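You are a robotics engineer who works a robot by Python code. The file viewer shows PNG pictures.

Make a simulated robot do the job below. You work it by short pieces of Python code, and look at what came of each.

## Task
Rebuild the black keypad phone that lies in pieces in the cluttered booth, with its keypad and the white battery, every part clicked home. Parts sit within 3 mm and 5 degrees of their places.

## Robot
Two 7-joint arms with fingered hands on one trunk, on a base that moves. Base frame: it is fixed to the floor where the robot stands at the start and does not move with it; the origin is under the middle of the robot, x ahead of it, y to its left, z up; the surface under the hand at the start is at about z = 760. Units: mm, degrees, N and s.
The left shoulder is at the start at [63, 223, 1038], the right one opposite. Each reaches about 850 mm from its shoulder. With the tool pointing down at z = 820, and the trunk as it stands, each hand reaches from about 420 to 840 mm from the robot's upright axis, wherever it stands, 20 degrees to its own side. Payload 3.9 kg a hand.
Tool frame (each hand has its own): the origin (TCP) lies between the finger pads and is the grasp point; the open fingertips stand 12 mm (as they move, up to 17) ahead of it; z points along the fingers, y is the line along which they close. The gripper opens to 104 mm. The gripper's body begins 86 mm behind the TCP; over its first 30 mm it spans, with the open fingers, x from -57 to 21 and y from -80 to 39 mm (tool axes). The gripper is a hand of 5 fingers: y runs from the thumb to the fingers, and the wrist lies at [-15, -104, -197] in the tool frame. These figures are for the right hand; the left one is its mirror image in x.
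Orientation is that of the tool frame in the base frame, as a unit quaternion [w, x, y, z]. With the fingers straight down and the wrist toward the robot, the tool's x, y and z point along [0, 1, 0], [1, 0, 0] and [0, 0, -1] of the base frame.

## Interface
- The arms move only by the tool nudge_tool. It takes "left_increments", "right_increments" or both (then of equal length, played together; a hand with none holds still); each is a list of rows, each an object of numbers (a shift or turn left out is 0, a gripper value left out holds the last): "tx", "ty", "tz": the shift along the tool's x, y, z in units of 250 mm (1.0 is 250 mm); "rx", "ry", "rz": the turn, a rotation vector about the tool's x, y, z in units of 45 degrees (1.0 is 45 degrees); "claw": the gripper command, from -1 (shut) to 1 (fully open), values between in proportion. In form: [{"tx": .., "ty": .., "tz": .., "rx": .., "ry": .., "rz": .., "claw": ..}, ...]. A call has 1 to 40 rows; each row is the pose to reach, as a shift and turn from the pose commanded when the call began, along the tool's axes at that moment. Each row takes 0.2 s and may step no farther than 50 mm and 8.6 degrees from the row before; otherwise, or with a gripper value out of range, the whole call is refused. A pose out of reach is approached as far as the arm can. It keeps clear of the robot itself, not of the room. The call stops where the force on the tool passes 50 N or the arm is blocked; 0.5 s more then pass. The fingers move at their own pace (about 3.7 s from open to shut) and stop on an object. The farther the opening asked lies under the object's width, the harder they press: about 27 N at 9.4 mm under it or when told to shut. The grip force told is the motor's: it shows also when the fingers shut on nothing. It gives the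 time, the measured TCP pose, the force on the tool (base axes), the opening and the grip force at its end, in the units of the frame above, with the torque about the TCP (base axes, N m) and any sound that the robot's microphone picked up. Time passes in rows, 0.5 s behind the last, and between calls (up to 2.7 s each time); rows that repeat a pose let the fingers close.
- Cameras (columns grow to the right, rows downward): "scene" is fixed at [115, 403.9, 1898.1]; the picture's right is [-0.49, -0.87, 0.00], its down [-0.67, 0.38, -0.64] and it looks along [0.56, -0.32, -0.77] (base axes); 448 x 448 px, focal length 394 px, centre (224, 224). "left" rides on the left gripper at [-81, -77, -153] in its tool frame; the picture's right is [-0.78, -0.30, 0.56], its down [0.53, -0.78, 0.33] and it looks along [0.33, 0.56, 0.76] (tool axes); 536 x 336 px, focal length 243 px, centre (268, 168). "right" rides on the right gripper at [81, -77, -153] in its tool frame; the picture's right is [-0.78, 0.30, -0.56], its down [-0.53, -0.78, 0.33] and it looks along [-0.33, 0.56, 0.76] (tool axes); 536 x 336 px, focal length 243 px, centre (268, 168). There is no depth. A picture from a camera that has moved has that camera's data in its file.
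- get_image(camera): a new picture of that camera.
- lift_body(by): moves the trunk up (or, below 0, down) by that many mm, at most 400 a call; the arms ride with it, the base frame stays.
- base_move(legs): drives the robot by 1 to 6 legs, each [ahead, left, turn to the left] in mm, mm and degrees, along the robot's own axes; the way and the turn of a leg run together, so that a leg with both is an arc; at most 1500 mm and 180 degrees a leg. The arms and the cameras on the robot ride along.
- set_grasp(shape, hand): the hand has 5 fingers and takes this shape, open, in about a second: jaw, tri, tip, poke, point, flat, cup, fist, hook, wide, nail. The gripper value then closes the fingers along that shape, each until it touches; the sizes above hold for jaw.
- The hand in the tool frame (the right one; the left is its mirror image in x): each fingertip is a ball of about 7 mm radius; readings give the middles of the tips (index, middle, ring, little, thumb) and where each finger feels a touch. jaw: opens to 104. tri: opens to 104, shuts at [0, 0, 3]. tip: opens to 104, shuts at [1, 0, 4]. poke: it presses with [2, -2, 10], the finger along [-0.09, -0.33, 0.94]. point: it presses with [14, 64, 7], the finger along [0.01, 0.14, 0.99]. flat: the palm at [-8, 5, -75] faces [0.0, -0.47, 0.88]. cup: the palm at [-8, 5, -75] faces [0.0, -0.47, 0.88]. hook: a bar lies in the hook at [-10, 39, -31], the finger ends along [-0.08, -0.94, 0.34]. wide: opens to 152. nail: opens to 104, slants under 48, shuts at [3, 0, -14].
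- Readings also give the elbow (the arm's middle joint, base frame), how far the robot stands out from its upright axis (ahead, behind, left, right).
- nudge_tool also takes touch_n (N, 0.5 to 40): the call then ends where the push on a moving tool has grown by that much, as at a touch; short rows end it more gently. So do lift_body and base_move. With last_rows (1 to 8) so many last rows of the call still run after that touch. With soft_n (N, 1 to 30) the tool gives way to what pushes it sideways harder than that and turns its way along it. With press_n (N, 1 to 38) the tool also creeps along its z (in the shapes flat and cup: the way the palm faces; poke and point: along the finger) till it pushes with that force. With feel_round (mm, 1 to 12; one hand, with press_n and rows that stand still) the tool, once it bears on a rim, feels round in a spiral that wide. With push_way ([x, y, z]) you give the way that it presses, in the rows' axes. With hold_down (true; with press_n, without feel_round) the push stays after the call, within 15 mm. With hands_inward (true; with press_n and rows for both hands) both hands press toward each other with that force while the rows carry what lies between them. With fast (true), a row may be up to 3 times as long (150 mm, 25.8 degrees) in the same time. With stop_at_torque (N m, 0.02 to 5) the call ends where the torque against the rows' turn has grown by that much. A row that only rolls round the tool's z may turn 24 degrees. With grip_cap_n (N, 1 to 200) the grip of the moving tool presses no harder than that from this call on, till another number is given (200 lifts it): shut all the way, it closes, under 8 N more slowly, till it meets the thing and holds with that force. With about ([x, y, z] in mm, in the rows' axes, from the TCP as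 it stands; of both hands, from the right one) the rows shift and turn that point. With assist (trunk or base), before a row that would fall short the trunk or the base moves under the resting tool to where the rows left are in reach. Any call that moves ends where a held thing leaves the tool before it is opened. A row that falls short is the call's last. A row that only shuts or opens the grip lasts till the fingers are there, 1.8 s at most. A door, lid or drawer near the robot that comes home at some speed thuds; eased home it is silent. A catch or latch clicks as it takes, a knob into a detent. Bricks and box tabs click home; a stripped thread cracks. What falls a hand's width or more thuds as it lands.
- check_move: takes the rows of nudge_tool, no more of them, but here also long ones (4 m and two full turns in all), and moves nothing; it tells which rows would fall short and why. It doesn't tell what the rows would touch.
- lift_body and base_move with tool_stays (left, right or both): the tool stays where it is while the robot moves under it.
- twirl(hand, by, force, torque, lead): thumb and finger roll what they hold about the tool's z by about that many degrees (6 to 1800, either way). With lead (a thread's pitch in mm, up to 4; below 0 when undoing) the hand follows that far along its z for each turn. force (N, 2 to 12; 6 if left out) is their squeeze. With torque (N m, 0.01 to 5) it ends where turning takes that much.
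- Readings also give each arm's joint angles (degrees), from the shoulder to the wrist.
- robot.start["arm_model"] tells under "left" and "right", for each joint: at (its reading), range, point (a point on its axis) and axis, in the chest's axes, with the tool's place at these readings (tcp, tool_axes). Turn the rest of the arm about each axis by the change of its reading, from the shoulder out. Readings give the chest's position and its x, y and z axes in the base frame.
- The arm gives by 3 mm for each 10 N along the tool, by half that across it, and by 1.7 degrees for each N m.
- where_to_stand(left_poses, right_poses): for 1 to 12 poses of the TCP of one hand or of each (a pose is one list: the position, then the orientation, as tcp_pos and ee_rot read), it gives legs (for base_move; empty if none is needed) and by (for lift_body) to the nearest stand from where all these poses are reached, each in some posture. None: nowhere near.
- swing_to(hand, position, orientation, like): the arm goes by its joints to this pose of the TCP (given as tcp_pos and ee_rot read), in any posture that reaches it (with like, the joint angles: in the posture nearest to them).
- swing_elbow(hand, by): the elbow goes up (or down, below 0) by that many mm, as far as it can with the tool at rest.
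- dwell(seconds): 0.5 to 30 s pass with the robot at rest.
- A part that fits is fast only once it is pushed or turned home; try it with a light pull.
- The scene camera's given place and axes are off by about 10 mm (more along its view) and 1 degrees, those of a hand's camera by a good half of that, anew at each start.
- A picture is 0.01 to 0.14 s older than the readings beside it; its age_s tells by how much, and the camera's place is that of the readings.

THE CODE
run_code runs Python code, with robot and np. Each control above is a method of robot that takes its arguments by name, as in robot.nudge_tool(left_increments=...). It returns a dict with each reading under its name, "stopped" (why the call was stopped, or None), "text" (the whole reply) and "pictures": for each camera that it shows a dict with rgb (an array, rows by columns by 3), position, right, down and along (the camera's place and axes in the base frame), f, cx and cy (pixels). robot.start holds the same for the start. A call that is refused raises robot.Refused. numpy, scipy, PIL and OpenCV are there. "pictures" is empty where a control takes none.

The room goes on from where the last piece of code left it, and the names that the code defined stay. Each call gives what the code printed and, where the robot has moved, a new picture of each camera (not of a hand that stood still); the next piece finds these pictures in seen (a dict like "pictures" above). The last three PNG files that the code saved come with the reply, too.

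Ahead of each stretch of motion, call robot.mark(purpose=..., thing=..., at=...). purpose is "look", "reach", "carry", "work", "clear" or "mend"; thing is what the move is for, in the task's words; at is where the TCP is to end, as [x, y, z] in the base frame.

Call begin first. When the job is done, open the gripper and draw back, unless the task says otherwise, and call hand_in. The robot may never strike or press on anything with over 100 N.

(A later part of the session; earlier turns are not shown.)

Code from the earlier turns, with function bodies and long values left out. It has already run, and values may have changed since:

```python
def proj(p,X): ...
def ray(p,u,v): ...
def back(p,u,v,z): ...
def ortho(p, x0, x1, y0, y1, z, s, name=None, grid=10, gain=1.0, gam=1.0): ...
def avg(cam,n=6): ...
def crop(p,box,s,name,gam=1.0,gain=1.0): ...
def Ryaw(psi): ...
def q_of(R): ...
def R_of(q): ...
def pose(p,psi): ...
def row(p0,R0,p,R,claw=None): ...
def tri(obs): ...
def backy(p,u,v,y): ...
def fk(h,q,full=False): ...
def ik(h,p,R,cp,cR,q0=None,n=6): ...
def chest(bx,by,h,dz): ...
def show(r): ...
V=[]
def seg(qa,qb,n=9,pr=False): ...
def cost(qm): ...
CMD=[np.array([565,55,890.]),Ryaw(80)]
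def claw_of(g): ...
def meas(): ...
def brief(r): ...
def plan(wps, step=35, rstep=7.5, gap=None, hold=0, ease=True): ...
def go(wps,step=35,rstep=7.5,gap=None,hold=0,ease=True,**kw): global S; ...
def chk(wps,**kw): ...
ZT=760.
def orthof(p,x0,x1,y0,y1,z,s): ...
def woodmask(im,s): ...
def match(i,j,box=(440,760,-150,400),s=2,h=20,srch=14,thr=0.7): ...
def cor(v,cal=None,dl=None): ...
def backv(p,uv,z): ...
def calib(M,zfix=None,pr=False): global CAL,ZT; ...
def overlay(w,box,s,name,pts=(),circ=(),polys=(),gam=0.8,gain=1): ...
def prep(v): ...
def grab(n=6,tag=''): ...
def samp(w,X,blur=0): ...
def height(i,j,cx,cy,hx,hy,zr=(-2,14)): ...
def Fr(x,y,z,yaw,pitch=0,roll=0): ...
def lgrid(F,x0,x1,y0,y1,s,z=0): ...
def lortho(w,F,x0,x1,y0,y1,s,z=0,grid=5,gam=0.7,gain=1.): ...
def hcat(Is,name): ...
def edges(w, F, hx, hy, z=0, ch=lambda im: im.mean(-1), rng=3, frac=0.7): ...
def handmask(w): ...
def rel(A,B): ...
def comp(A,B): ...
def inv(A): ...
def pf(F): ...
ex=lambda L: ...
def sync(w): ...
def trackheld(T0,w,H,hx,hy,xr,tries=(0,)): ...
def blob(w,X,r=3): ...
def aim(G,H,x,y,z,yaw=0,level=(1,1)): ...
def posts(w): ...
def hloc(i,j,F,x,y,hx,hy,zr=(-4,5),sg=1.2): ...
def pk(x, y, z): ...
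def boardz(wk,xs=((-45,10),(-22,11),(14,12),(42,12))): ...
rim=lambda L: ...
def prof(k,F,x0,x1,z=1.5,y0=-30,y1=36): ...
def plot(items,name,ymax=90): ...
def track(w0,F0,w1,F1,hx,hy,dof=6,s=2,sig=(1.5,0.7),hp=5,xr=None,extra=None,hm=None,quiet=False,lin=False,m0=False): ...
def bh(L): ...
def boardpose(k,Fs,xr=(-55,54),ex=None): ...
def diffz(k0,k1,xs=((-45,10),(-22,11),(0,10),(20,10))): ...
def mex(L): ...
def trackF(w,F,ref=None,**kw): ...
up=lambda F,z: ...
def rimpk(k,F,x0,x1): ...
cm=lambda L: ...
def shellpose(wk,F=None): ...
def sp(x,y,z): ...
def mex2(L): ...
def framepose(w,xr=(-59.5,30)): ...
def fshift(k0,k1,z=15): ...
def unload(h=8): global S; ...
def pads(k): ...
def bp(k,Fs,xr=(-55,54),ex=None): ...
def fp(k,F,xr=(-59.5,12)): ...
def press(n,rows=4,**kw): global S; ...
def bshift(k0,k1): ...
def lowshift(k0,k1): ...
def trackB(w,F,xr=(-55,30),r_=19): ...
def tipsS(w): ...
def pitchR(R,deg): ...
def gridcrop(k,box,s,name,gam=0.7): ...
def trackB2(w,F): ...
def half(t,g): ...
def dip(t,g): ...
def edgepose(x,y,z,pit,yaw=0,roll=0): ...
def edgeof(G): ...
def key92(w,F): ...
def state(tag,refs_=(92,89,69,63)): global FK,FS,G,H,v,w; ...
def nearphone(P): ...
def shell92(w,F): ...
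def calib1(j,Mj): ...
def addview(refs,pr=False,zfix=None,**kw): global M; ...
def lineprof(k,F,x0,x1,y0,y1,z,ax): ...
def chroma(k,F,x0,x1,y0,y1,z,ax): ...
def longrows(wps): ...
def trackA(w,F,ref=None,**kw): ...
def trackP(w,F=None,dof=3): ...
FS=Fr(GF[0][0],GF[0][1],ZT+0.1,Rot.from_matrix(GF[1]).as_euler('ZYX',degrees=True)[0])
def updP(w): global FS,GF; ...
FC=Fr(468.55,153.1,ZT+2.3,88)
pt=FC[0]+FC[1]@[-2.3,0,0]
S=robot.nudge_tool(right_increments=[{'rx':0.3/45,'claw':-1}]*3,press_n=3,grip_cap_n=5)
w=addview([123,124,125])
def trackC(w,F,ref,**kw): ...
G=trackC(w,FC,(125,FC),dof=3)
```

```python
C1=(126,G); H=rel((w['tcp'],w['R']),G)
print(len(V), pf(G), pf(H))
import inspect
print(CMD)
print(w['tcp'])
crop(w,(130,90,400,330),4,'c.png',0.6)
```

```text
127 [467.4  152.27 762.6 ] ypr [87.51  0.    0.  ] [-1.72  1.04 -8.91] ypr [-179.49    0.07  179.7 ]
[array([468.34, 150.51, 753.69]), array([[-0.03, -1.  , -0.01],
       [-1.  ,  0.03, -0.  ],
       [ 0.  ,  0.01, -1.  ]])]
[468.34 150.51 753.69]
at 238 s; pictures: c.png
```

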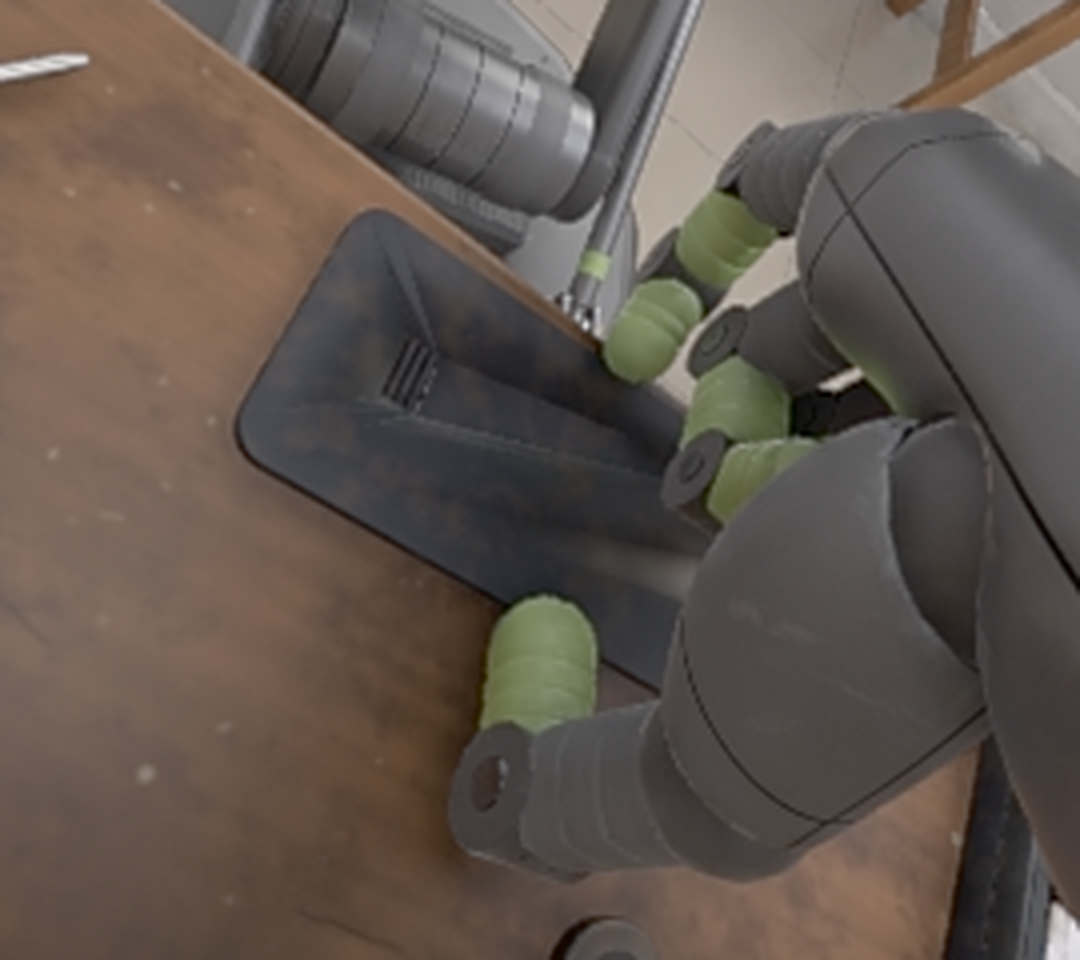

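```python
robot.mark(purpose="carry",thing="back cover",at=[float(x) for x in sp(-2,0,786)])
r=go([(CMD[0]+np.array([0,0,27.]),CMD[1])],step=7); brief(r)
v=grab(10,tag='cover lifted'); w=addview([123,124,125,126])
G2=trackC(w,comp((w['tcp'],w['R']),H),C1); print(pf(G2)); print(pf(rel((w['tcp'],w['R']),G2)))
crop(w,(130,90,400,330),4,'c.png',0.6)
```

```text
stopped: None | clock: 239.1 | tcp_pos: [468.0, 149.7, 779.5] | ee_rot: [-0.001, -0.695, 0.719, 0.002] | ft_force: [0.0, -0.1, 0.5] | moment: [0.01, 0.02, 0.0] | finger_gap: 44.6 | grip_force: 4.7 | fingertips: [[1.3, 31.3, -13.2], [-8.4, -3.0, -56.4], [-25.2, -6.0, -64.5], [-37.8, -5.7, -69.0], [0.6, -29.0, -14.6]] | touch: [[-2.3, 26.9, -7.6], -, -, -, [-1.8, -24.1, -6.7]] | joint angles: [99.1, 33.8, -98.7, 89.0, 123.7, -94.0, -111.9] | elbow: [446.0, -109.7, 1025.8] | right joints allow a turn about the tool's z of: [250.0, -80.0]
stopped: None | clock: 239.1 | tcp_pos: [468.0, 149.7, 779.5] | ee_rot: [-0.001, -0.695, 0.719, 0.002] | ft_force: [0.0, -0.1, 0.5] | moment: [0.01, 0.02, 0.0] | finger_gap: 44.6 | grip_force: 4.7 | fingertips: [[1.3, 31.3, -13.2], [-8.4, -3.0, -56.4], [-25.2, -6.0, -64.5], [-37.8, -5.7, -69.0], [0.6, -29.0, -14.6]] | touch: [[-2.3, 26.9, -7.6], -, -, -, [-1.8, -24.1, -6.7]] | joint angles: [99.1, 33.8, -98.7, 89.0, 123.7, -94.0, -111.9] | elbow: [446.0, -109.7, 1025.8] | right joints allow a turn about the tool's z of: [250.0, -80.0]
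view 127 n 141 px 0.048 tcp [468.45 149.79 779.14] cmd [468.34 150.51 780.69] dl [-0.07  0.01  0.01  0.3   0.07 -0.34] psi 178.06
ncc 0.833 [467.58 151.58 787.57] ypr [87.55 -4.05 -1.5 ]
[-1.76  0.98 -8.42] ypr [-179.51    4.03  178.18]
at 239 s; pictures: scene, right, c.png
```

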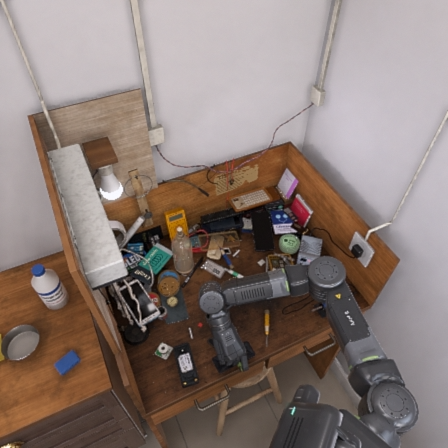

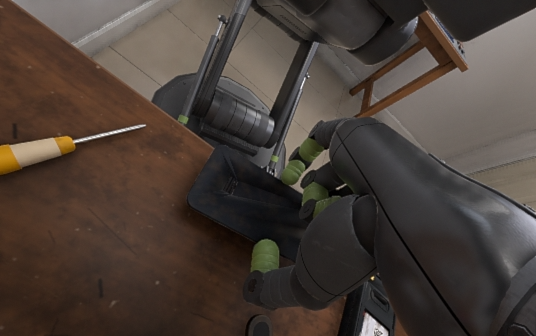

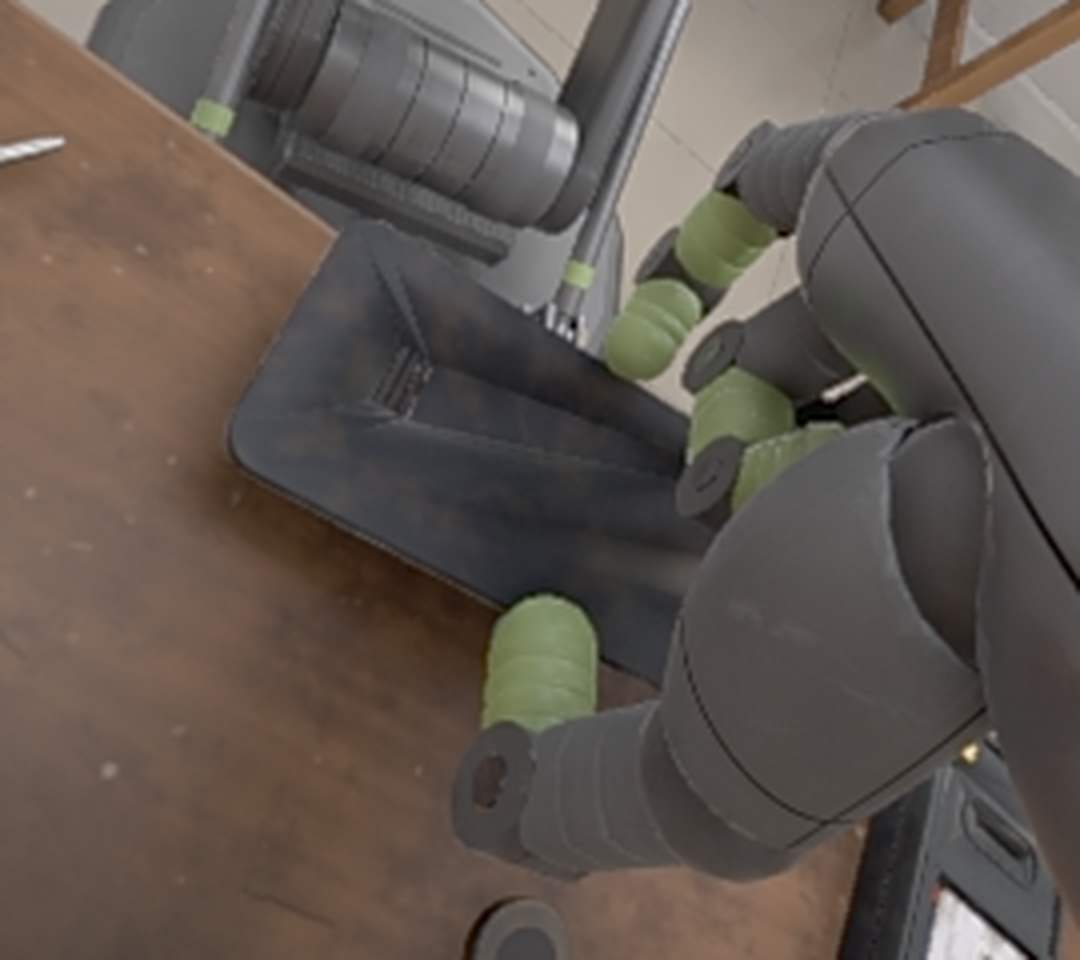

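```python
H2=rel((w['tcp'],w['R']),G2); C2=(127,G2)
r=go([([495,210,800],130),(sp(-1.8,-1.0,787),78.0)],step=20,rstep=7.5); brief(r)
v=grab(10,tag='cover over phone'); w=addview([63,102,106,107,111,114,115,119])
G3=trackC(w,comp((w['tcp'],w['R']),H2),C1); print(pf(rel(FS,G3))); print(pf(rel((w['tcp'],w['R']),G3)))
crop(w,(130,90,400,330),4,'c.png',0.6)
```

```text
stopped: None | clock: 242.5 | tcp_pos: [521.8, 278.0, 786.3] | ee_rot: [-0.001, 0.107, 0.994, 0.002] | ft_force: [0.1, 0.2, 0.8] | moment: [-0.03, -0.02, -0.03] | finger_gap: 44.6 | grip_force: 5.1 | fingertips: [[1.3, 31.3, -13.2], [-8.4, -3.0, -56.4], [-25.2, -6.0, -64.5], [-37.8, -5.7, -69.0], [0.6, -29.0, -14.6]] | touch: [[-2.2, 27.4, -8.0], -, -, -, [-2.2, -24.2, -6.9]] | joint angles: [113.5, 32.2, -116.4, 102.7, 94.8, -31.5, 2.9] | elbow: [441.6, -105.3, 1091.2] | right joints allow a turn about the tool's z of: [0.0, -160.0]
stopped: None | clock: 242.5 | tcp_pos: [521.8, 278.0, 786.3] | ee_rot: [-0.001, 0.107, 0.994, 0.002] | ft_force: [0.1, 0.2, 0.8] | moment: [-0.03, -0.02, -0.03] | finger_gap: 44.6 | grip_force: 5.1 | fingertips: [[1.3, 31.3, -13.2], [-8.4, -3.0, -56.4], [-25.2, -6.0, -64.5], [-37.8, -5.7, -69.0], [0.6, -29.0, -14.6]] | touch: [[-2.2, 27.4, -8.0], -, -, -, [-2.2, -24.2, -6.9]] | joint angles: [113.5, 32.2, -116.4, 102.7, 94.8, -31.5, 2.9] | elbow: [441.6, -105.3, 1091.2] | right joints allow a turn about the tool's z of: [0.0, -160.0]
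view 128 n 225 px 0.033 tcp [522.24 278.78 786.58] cmd [521.8  279.28 787.  ] dl [-0.01 -0.1  -0.03  0.29  0.22  0.29] psi 77.73
ncc 0.748 [-2.06 -2.97 40.17] ypr [ 0.67 -4.1  -2.84]
[  0.78  -1.52 -13.99] ypr [179.06   4.06 176.95]
at 243 s; pictures: scene, right, c.png
```

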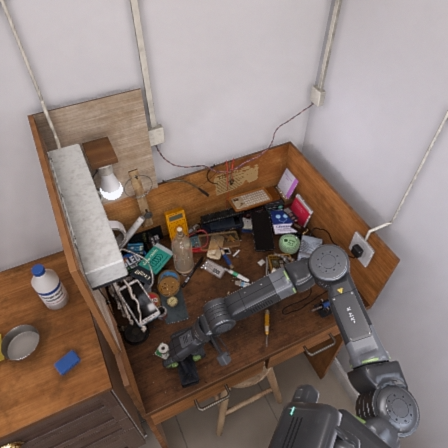

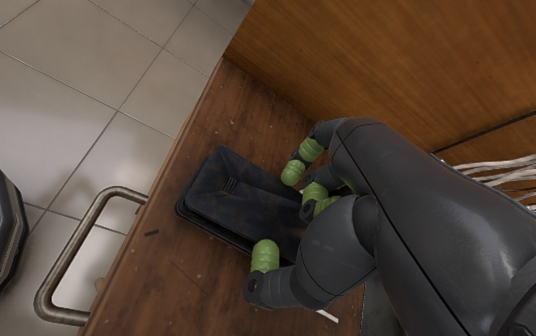

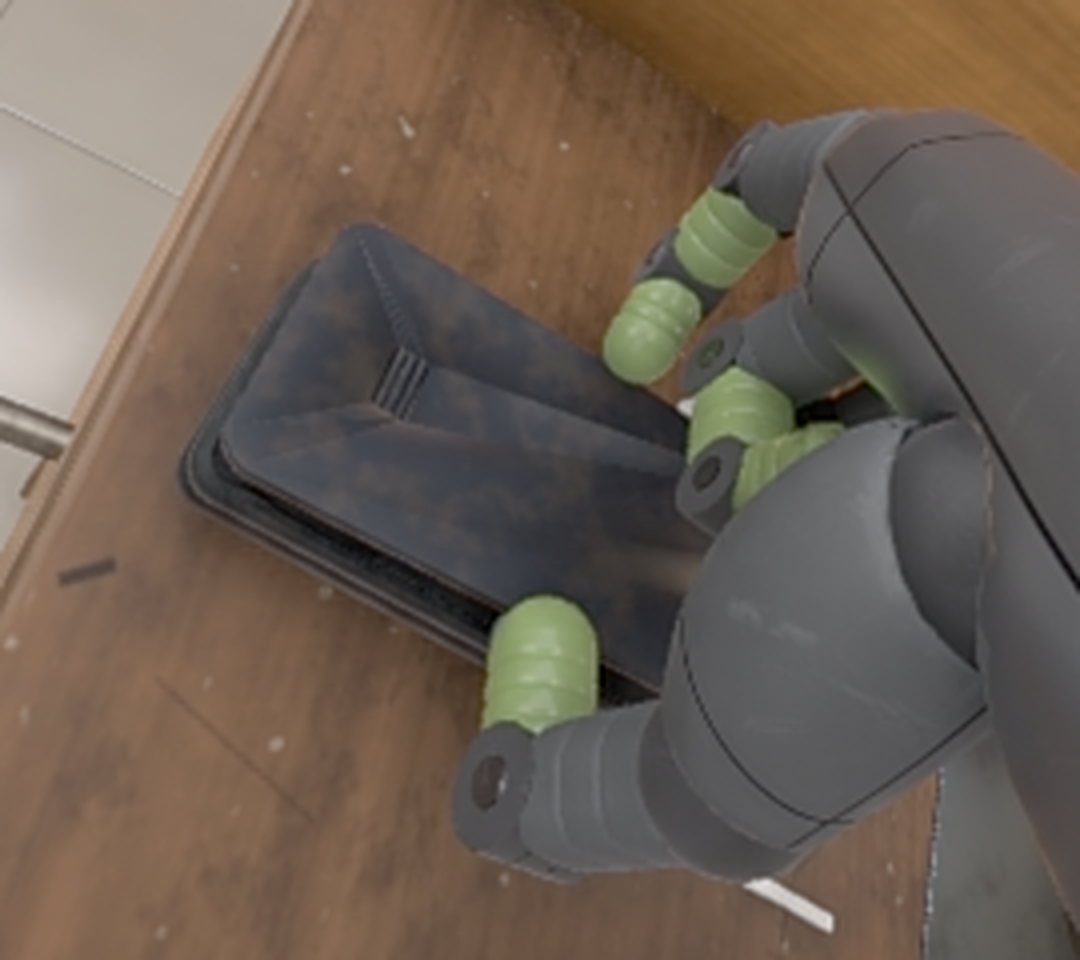

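```python
Ga=comp((V[126]['tcp'],V[126]['R']),H)
Gb=comp((V[127]['tcp'],V[127]['R']),H2)
Gc=comp((V[128]['tcp'],V[128]['R']),H2)
ims=[lortho(V[i],F,-68,40,-32,32,8,gam=0.55) for i,F in ((126,Ga),(127,Gb),(128,Gc))]
print([getattr(a,'size',None) for a in ims], type(ims[0]))
hcat(ims,'c.png') if len(inspect.signature(hcat).parameters)>1 else hcat(ims).save('c.png')
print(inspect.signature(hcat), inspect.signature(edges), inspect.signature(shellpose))
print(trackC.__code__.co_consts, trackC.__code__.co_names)
```

```text
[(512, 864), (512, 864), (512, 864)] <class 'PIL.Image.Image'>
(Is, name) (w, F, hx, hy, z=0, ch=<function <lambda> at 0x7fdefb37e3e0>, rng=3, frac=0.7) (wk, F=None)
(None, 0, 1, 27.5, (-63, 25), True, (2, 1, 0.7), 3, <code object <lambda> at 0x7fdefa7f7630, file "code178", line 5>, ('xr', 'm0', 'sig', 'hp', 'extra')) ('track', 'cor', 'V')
at 243 s; pictures: c.png
```

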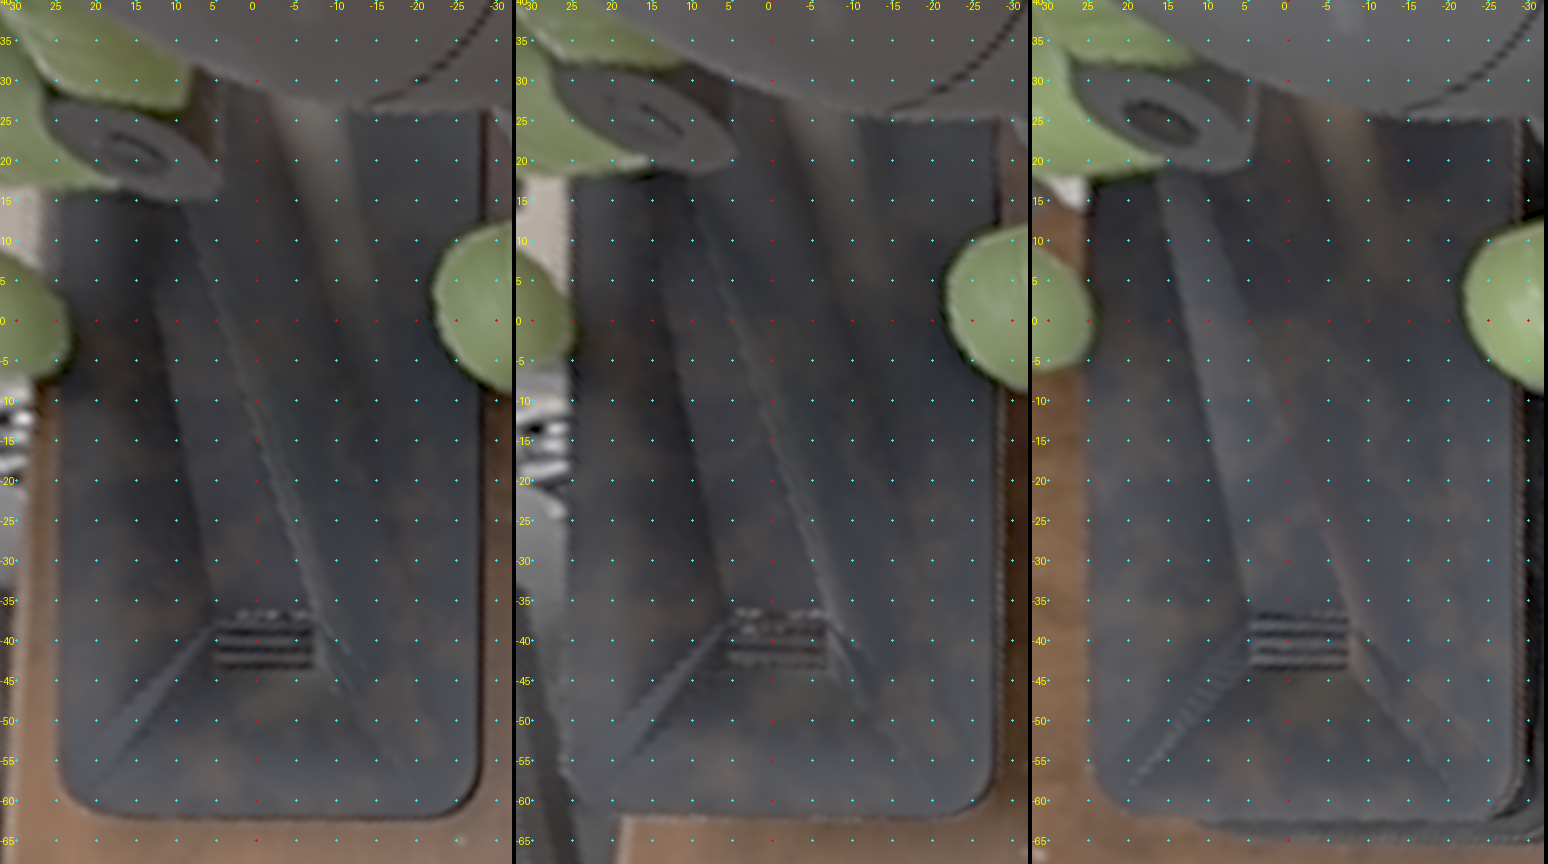

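```python
Ws={i:cor(V[i]) for i in (124,126,127,128)}
Ga=comp((Ws[126]['tcp'],Ws[126]['R']),H)
Gb=comp((Ws[127]['tcp'],Ws[127]['R']),H2)
Gc=comp((Ws[128]['tcp'],Ws[128]['R']),H2)
ims=[lortho(Ws[i],F,-68,40,-32,32,8,gam=0.55) for i,F in ((126,Ga),(127,Gb),(128,Gc))]
hcat(ims,'c.png')
for i,F in ((126,Ga),(127,Gb),(128,Gc)):
    print(i, pf(F))
print(pf(rel(FS,Gc)))
```

```text
126 [467.4  152.27 762.6 ] ypr [87.51  0.    0.  ]
127 [467.58 151.58 787.57] ypr [87.55 -4.05 -1.5 ]
128 [524.16 279.33 795.01] ypr [-12.78  -4.07  -1.61]
[ 0.5  -0.46 34.61] ypr [-0.76 -4.07 -1.61]
at 243 s; pictures: c.png
```

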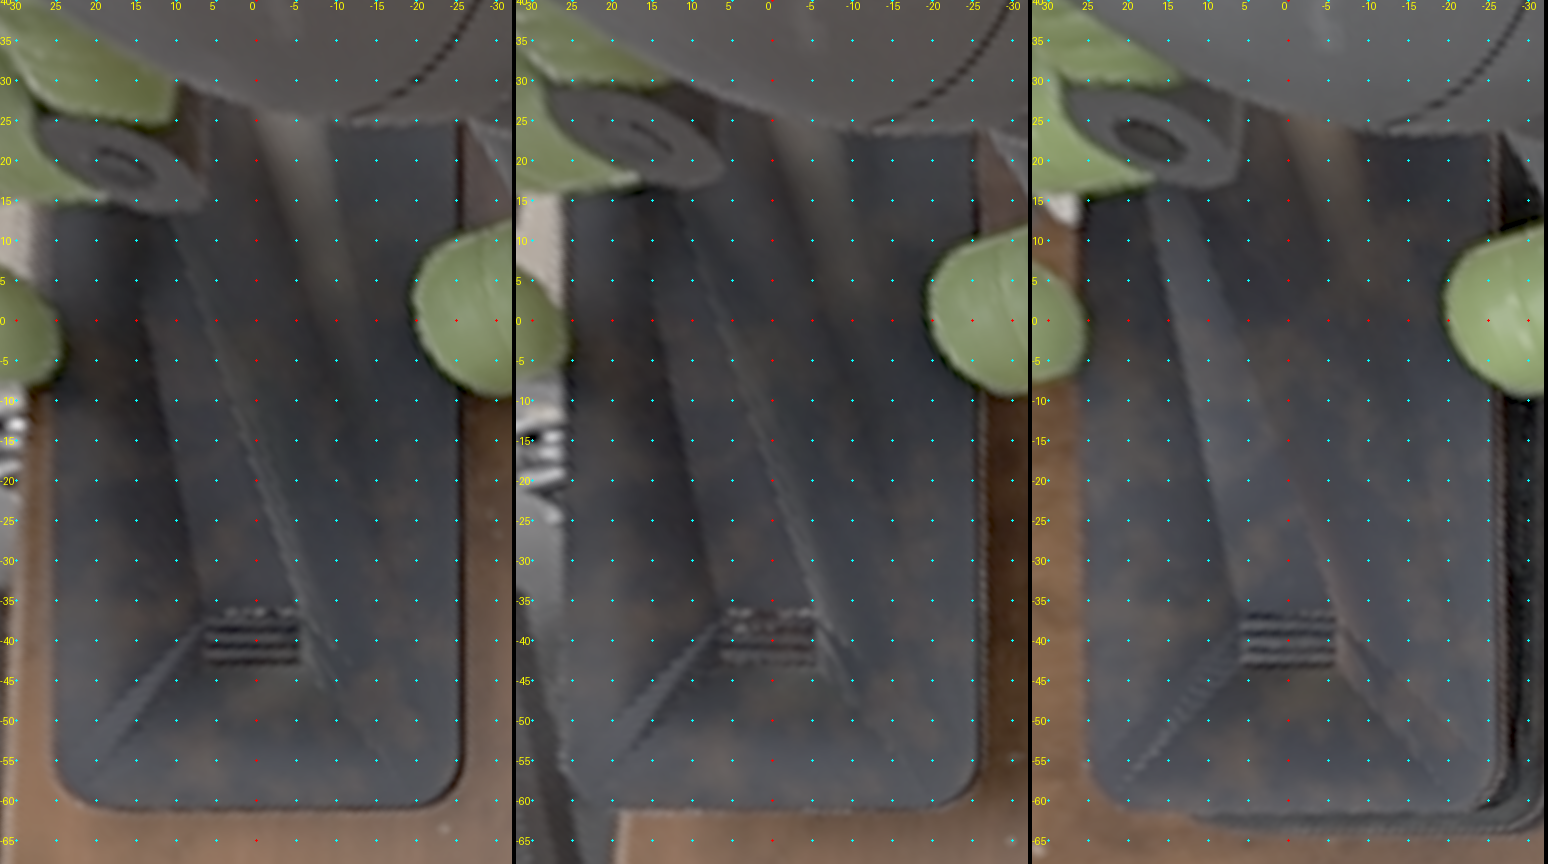

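```python
G3=trackC(w,Gc,C1,dof=3); print(pf(rel(FS,G3)))
H3=rel((w['tcp'],w['R']),G3); print(pf(H3))
T=comp(comp(FS,Fr(0,0,23.0,0)),inv(H3)); print(pf(T), pf((w['tcp'],w['R'])), pf(tuple(CMD)))
print(chk([(T[0],T[1])]))
```

```text
ncc 0.676 [-0.57 -0.12 34.52] ypr [ 1.18 -4.01 -1.75]
[-0.69  1.31 -8.34] ypr [178.55   3.97 178.04]
[522.29 279.17 775.1 ] ypr [166.66  -4.02 178.14] [522.24 278.78 786.58] ypr [167.73   0.04 179.79] [521.8  279.28 787.  ] ypr [168.   0. 180.]
every row is in reach
right fingertips at the last pose, as now bent (base frame): [[530.0, 309.0, 790.0], [533.0, 272.0, 831.0], [549.0, 265.0, 837.0], [561.0, 262.0, 841.0], [516.0, 251.0, 789.0]]
None
at 243 s; pictures: scene
```

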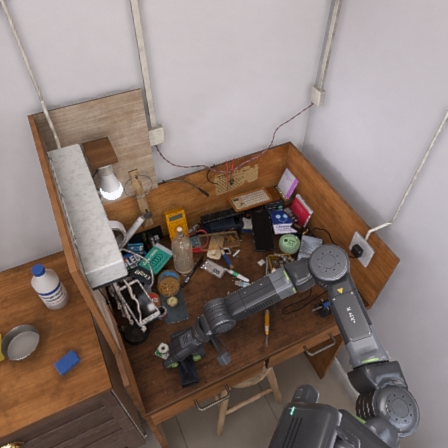

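```python
import matplotlib
from scipy import ndimage as ndi
def samp(wv,F,X,Y,z=0):
    P=F[0]+X[...,None]*F[1][:,0]+Y[...,None]*F[1][:,1]+z*F[1][:,2]
    return P
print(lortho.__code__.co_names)
print(cor(V[128]).keys())
ims=[lortho(Ws[i],F,-66,-30,-30,30,14,gam=0.55) for i,F in ((126,Ga),(128,Gc))]
hcat(ims,'c.png')
for i,F in ((124,None),):
    pass
print(pf(FC))
```

```text
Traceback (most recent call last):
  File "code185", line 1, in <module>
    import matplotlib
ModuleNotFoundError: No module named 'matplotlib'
at 243 s; pictures: none, as the robot has not moved
```

```python
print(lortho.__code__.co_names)
print(cor(V[128]).keys())
ims=[lortho(Ws[i],F,-66,-10,-30,30,13,gam=0.55) for i,F in ((126,Ga),(128,Gc))]
hcat(ims,'c.png')
print(pf(FC))
```

```text
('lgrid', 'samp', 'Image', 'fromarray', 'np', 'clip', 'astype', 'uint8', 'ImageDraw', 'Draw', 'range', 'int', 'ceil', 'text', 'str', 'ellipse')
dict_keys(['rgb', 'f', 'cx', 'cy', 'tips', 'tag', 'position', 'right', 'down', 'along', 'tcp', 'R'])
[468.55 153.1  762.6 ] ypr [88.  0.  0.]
at 243 s; pictures: c.png
```

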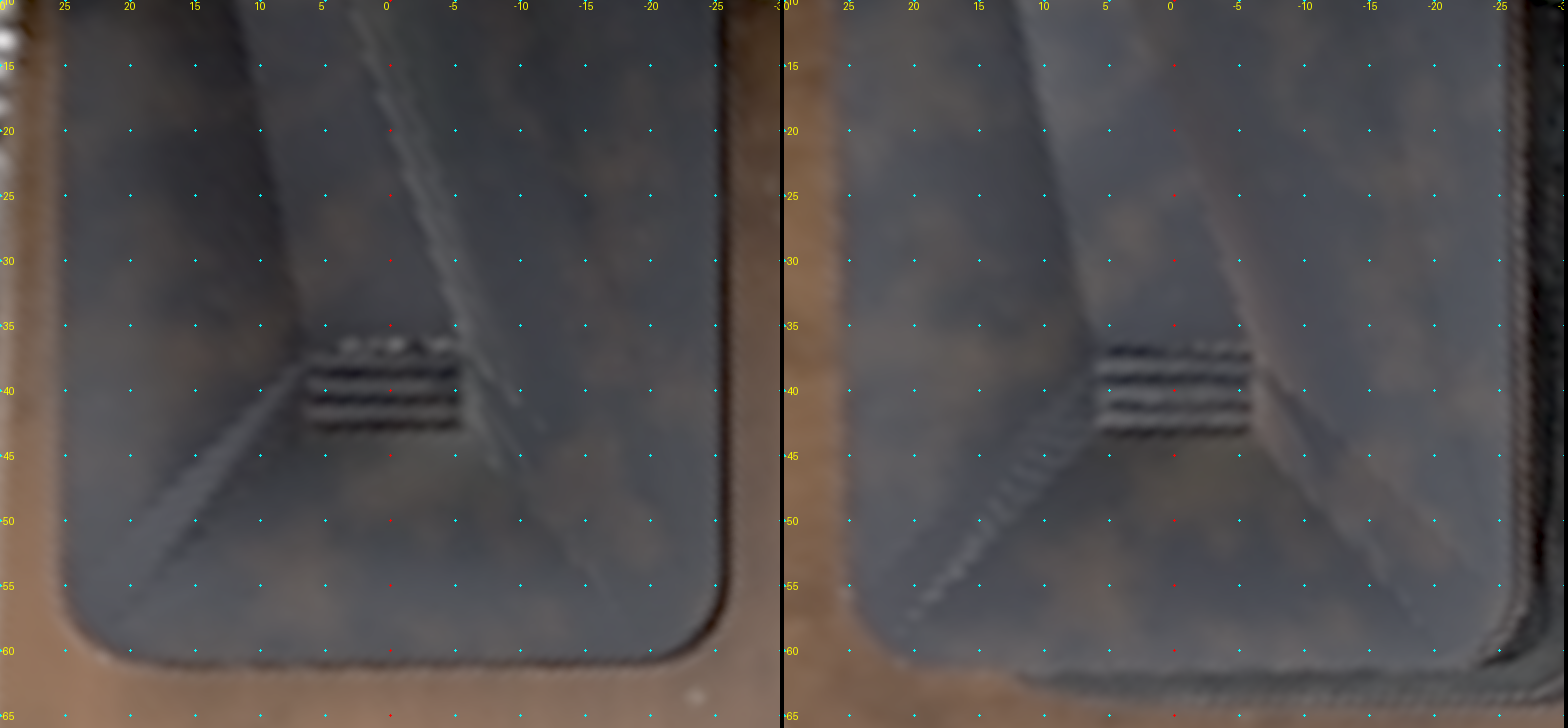

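```python
from scipy.spatial.transform import Rotation as Ro
def Fp(x,y,z,yaw=0,p=0,r=0): return (np.array([x,y,z],float),Ro.from_euler('ZYX',[yaw,p,r],degrees=True).as_matrix())
G3=comp(Gc,Fp(-0.4,-0.1,0,0,-0.5,0.5))
H3=rel((w['tcp'],w['R']),G3)
T=comp(comp(FS,Fr(0,0,23.0,0)),inv(H3))
# command = target minus present (measured - commanded) offset
off=w['tcp']-CMD[0]; print(off)
dR=CMD[1]@w['R'].T
robot.mark(purpose="carry",thing="back cover",at=[float(x) for x in T[0]-np.array([0,0,5.])])
r=go([(T[0]-off,dR@T[1])],step=4,rstep=1.5); brief(r)
v=grab(10,tag='cover just over phone'); w=addview([63,102,106,107,111,114,115,119,128])
G4=comp((w['tcp'],w['R']),H3); print(pf(rel(FS,G4)))
hcat([lortho(Ws[126],Ga,-68,30,-32,32,8,gam=0.55),lortho(w,G4,-68,30,-32,32,8,gam=0.55),lortho(w,FS,-68,30,-32,32,8,z=14.2,gam=0.55)],'d.png')
crop(w,(130,90,400,330),4,'c.png',0.6)
```

```text
[ 0.45 -0.51 -0.42]
stopped: None | clock: 244.0 | tcp_pos: [522.8, 279.6, 775.2] | ee_rot: [-0.037, 0.101, 0.994, 0.013] | ft_force: [1.0, -0.3, 0.4] | moment: [0.01, 0.0, -0.01] | finger_gap: 45.7 | grip_force: 4.8 | fingertips: [[1.3, 31.3, -13.2], [-8.4, -3.0, -56.4], [-24.9, -4.6, -64.3], [-37.8, -5.7, -69.0], [0.6, -29.0, -14.6]] | touch: [[-2.0, 26.4, -8.0], -, -, -, [-2.9, -24.5, -6.7]] | joint angles: [109.0, 32.9, -113.5, 99.0, 102.9, -32.5, -6.1] | elbow: [443.5, -107.4, 1069.5] | right joints allow a turn about the tool's z of: [0.0, -160.0]
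stopped: None | clock: 244.0 | tcp_pos: [522.8, 279.6, 775.2] | ee_rot: [-0.037, 0.101, 0.994, 0.013] | ft_force: [1.0, -0.3, 0.4] | moment: [0.01, 0.0, -0.01] | finger_gap: 45.7 | grip_force: 4.8 | fingertips: [[1.3, 31.3, -13.2], [-8.4, -3.0, -56.4], [-24.9, -4.6, -64.3], [-37.8, -5.7, -69.0], [0.6, -29.0, -14.6]] | touch: [[-2.0, 26.4, -8.0], -, -, -, [-2.9, -24.5, -6.7]] | joint angles: [109.0, 32.9, -113.5, 99.0, 102.9, -32.5, -6.1] | elbow: [443.5, -107.4, 1069.5] | right joints allow a turn about the tool's z of: [0.0, -160.0]
view 129 n 278 px 0.03 tcp [522.54 279.82 775.18] cmd [521.21 280.13 775.54] dl [-0.03  0.02  0.03 -0.62 -0.19  0.26] psi 78.38
[ 0.81  0.43 23.06] ypr [-0.07 -0.13 -0.4 ]
at 244 s; pictures: scene, right, d.png, c.png
```

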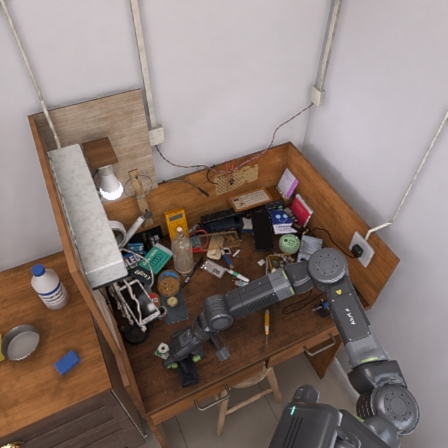

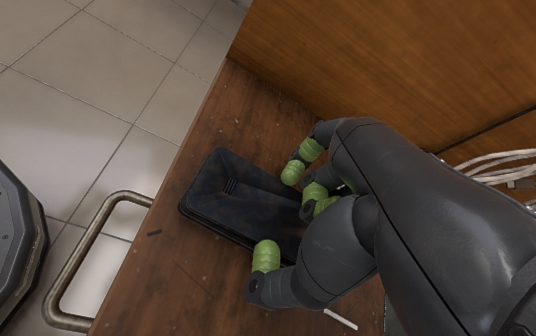

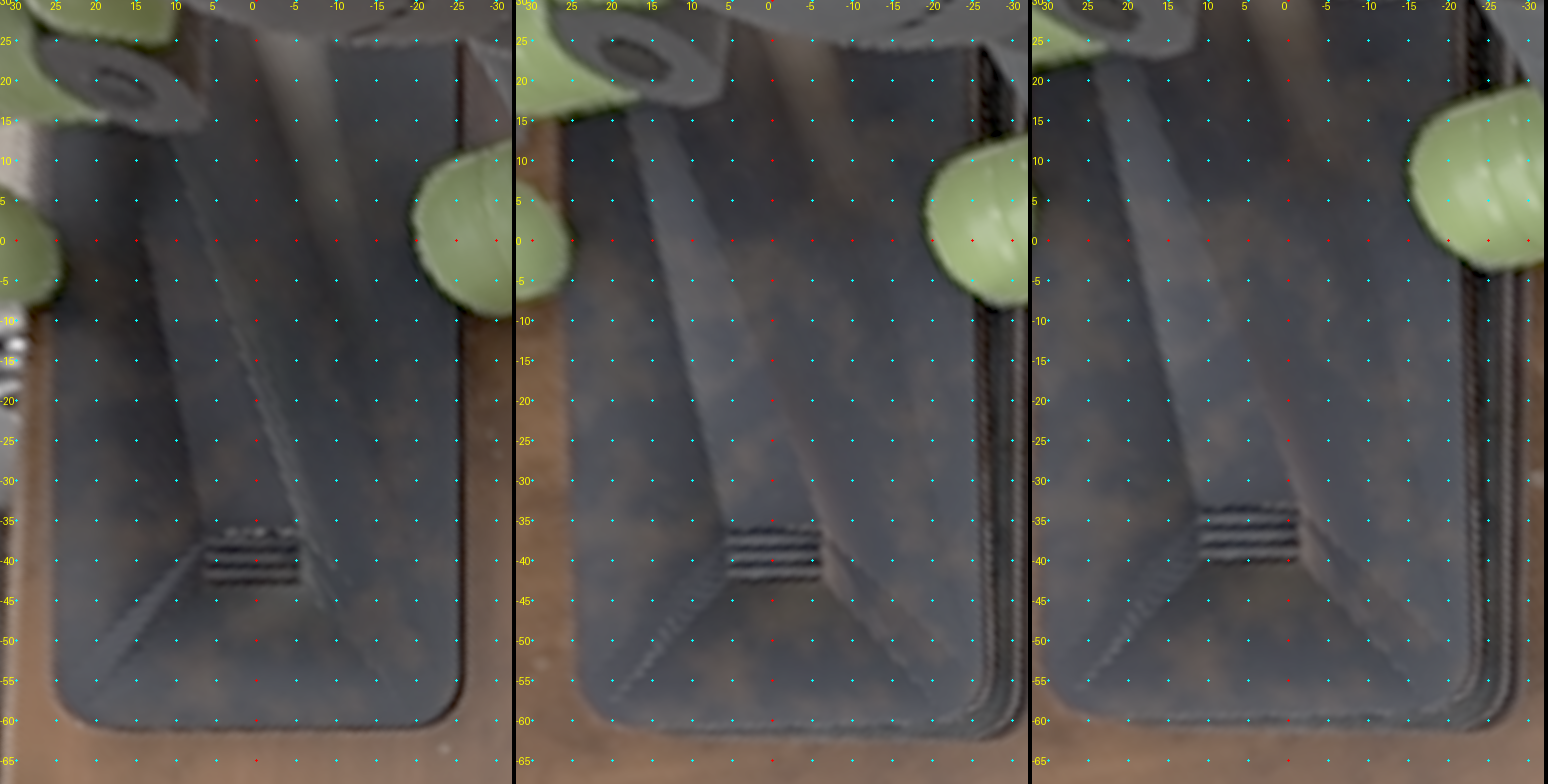

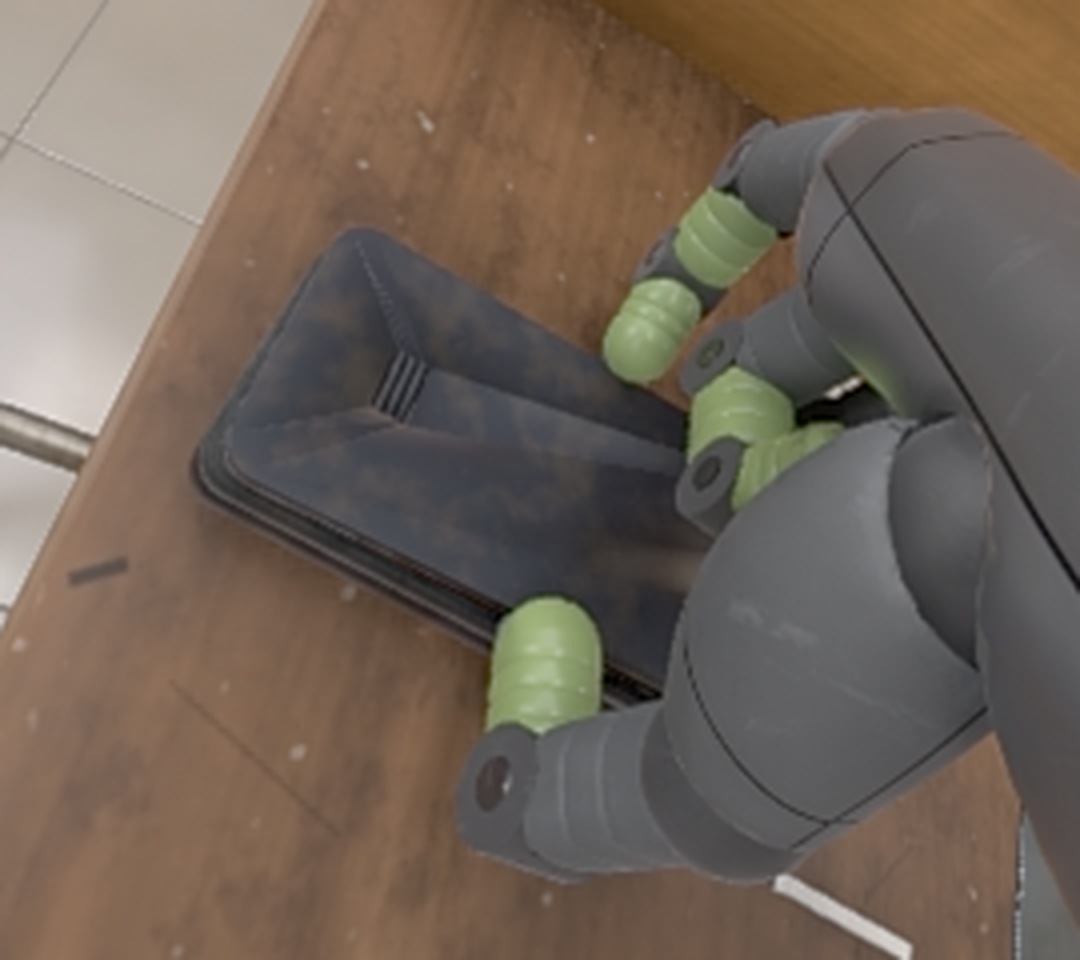

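```python
from scipy import ndimage as ndi, optimize as opt
def sampF(wv,F,X,Y):
    P=F[0]+X[...,None]*F[1][:,0]+Y[...,None]*F[1][:,1]-np.array(wv['position'])
    d=P@np.array(wv['along']); u=wv['cx']+wv['f']*(P@np.array(wv['right']))/d; vv=wv['cy']+wv['f']*(P@np.array(wv['down']))/d
    im=np.asarray(wv['rgb'],float)
    return np.stack([ndi.map_coordinates(im[...,c],[vv-0.5,u-0.5],order=1) for c in range(3)],-1)
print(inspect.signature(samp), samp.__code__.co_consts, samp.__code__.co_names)
X,Y=np.meshgrid(np.arange(-58,22,0.5),np.arange(-22.5,22.6,0.5),indexing='ij')
M=~(((X>10)&(Y>2))|((np.abs(X-1.5)<13)&(Y<-17))|((np.abs(X)<10)&(Y>21)))
def feat(wv,F):
    a=sampF(wv,F,X,Y); c=(a[...,0]-a[...,2])/(a.sum(-1)+10)
    m=M.astype(float)
    g=lambda q,s: ndi.gaussian_filter(q*m,s)/np.maximum(ndi.gaussian_filter(m,s),1e-3)
    c=g(c,1.6)-g(c,10)
    return c*M
f0=feat(Ws[126],Ga)
def fitC(wv,F,f0,free=(0,1,3)):
    def mk(p):
        q=np.zeros(6); q[list(free)]=p; return comp(F,Fp(*q))
    def cost(p):
        f=feat(wv,mk(p)); return 1-(f*f0).sum()/np.sqrt((f*f).sum()*(f0*f0).sum())
    o=opt.minimize(cost,np.zeros(len(free)),method='Powell',options=dict(xtol=1e-2,ftol=1e-5))
    print('ncc',round(1-o.fun,3),o.x); return mk(o.x)
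for wv,F in ((Ws[127],Gb),(Ws[128],G3),(w,G4)):
    for fr in ((0,1,3),(0,1,3,4),(0,1,3,4,5)):
        Fx=fitC(wv,F,f0,fr); print('   ',pf(rel(FS,Fx)))
f1=feat(w,G4)
from PIL import Image
Image.fromarray(np.clip(128+np.hstack([f0,f1])[::-1,::-1]*6000,0,255).astype(np.uint8)).resize((182*5,160*5)).save('c.png')
```

```text
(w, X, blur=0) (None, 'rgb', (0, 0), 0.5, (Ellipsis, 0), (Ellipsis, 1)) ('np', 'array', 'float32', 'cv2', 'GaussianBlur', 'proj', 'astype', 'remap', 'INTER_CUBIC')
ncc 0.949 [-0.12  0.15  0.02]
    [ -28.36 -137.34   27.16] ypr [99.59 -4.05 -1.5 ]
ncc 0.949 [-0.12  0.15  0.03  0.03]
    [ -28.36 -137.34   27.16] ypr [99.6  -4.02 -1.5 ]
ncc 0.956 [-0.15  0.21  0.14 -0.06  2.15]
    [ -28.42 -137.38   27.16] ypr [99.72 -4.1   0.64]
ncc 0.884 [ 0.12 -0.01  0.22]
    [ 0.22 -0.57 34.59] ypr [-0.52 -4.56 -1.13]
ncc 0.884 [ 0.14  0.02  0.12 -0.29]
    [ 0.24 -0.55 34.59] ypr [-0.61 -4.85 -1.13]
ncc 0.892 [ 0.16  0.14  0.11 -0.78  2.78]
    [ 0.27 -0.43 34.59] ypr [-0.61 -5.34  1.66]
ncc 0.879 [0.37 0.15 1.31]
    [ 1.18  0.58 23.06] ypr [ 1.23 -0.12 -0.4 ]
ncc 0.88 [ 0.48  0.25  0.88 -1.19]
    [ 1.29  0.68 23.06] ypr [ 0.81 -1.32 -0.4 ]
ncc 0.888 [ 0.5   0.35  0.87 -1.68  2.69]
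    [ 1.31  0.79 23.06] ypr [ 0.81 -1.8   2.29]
at 244 s; pictures: c.png
```

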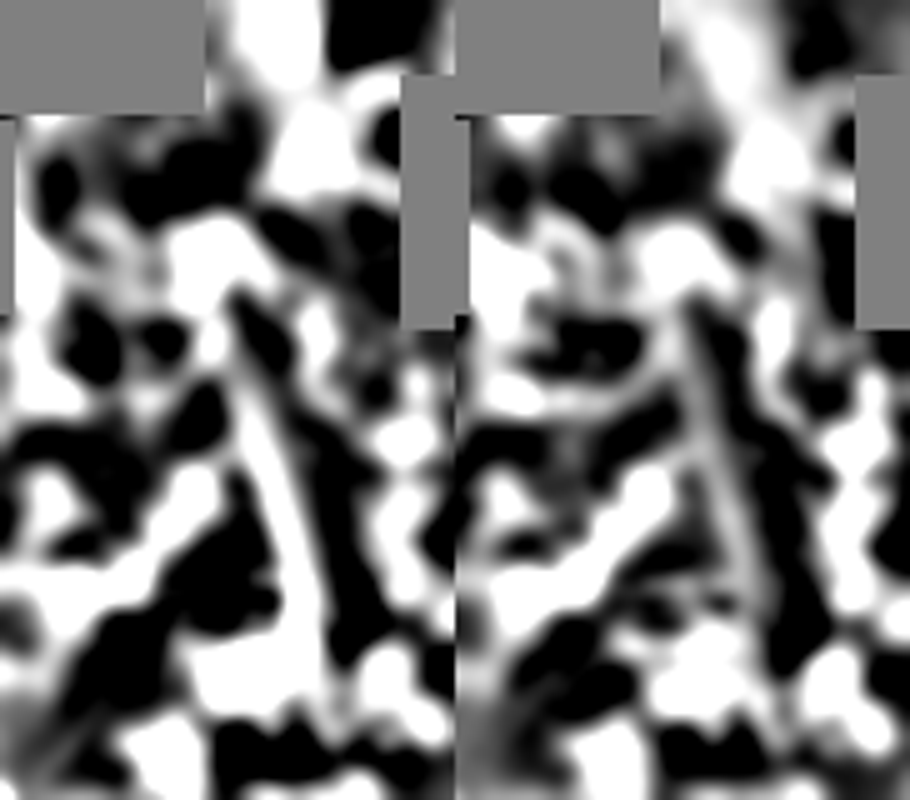

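```python
for i in (115,119,128,129):
    s_=shellpose(cor(V[i])); print(i, pf(rel(FS,s_)))
hcat([lortho(cor(V[i]),FS,-68,35,-34,0,8,z=3,gam=0.55) for i in (119,128,129)],'d.png')
print(S['text'] if isinstance(S,dict) and 'text' in S else '')
# where is the hole relative to the cover frame, from the views on the desk
hcat([lortho(cor(V[i]),FC,-66,66,-30,30,6,gam=0.55) for i in (123,124,125)],'c.png')
```

```text
ncc 0.876 shell [-0.06 -0.85  3.  ] ypr [-0.95  0.    0.  ] at -50 [-50.05  -0.02]
ncc 0.328 board [-5.35  0.71  6.3 ] ypr [3.49 0.   0.  ]
115 [-0.06 -0.85  0.  ] ypr [-0.95  0.    0.  ]
ncc 0.882 shell [ 0.07 -0.81  3.  ] ypr [-0.66  0.    0.  ] at -50 [-49.93  -0.23]
ncc 0.361 board [-2.8   0.32  6.3 ] ypr [22.55  0.    0.  ]
119 [ 0.07 -0.81  0.  ] ypr [-0.66  0.    0.  ]
ncc 0.856 shell [ 0.3  -0.96  3.  ] ypr [-0.51  0.    0.  ] at -50 [-49.69  -0.51]
ncc 0.086 board [3.57 3.36 6.3 ] ypr [16.64  0.    0.  ]
128 [ 0.3  -0.96  0.  ] ypr [-0.51  0.    0.  ]
ncc 0.875 shell [ 0.3  -1.53  3.  ] ypr [-1.24  0.    0.  ] at -50 [-49.68  -0.44]
ncc 0.097 board [1.28 0.61 6.3 ] ypr [-6.61  0.    0.  ]
129 [ 0.3  -1.53  0.  ] ypr [-1.24  0.    0.  ]
clock: 244.0
left_tcp_pos: [371.6, 666.6, 1056.6]
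left_ee_rot: [0.0, 0.624, 0.781, -0.001]
left_ft_force: [0.0, -1.0, 0.6]
left_moment: [-0.03, 0.04, -0.05]
left_finger_gap: 103.7
left_grip_force: 0.1
left_shape: jaw
left_fingertips: [[-6.3, 57.9, 2.6], [10.9, 59.0, 4.0], [27.9, 60.0, 0.4], [42.9, 57.5, -18.9], [-0.3, -59.7, 1.2]]
left_joint angles: [81.3, 63.3, -16.7, 110.5, 74.8, -115.4, 28.8]
left_elbow: [115.2, 740.1, 1005.3]
right_tcp_pos: [522.8, 279.6, 775.2]
right_ee_rot: [-0.037, 0.101, 0.994, 0.013]
right_ft_force: [1.0, -0.3, 0.4]
right_moment: [0.01, 0.0, -0.01]
right_finger_gap: 45.7
right_grip_force: 4.8
right_shape: nail
right_fingertips: [[1.3, 31.3, -13.2], [-8.4, -3.0, -56.4], [-24.9, -4.6, -64.3], [-37.8, -5.7, -69.0], [0.6, -29.0, -14.6]]
right_touch: [[-2.0, 26.4, -8.0], -, -, -, [-2.9, -24.5, -6.7]]
right_joint angles: [109.0, 32.9, -113.5, 99.0, 102.9, -32.5, -6.1]
right_elbow: [443.5, -107.4, 1069.5]
right joints allow a turn about the tool's z of: [0.0, -160.0]
trunk travel left (down, up): [-164.0, 228.0]
robot x, y, heading: [20.8, 197.1, 12.5]
stands out: [579.0, 427.0, 592.0, 460.0]
chest position: [44.5, 201.8, 1044.1]
chest axes: [[0.959, 0.2136, -0.186], [-0.2176, 0.976, -0.0012], [0.1813, 0.0416, 0.9825]]
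at 244 s; pictures: d.png, c.png
```

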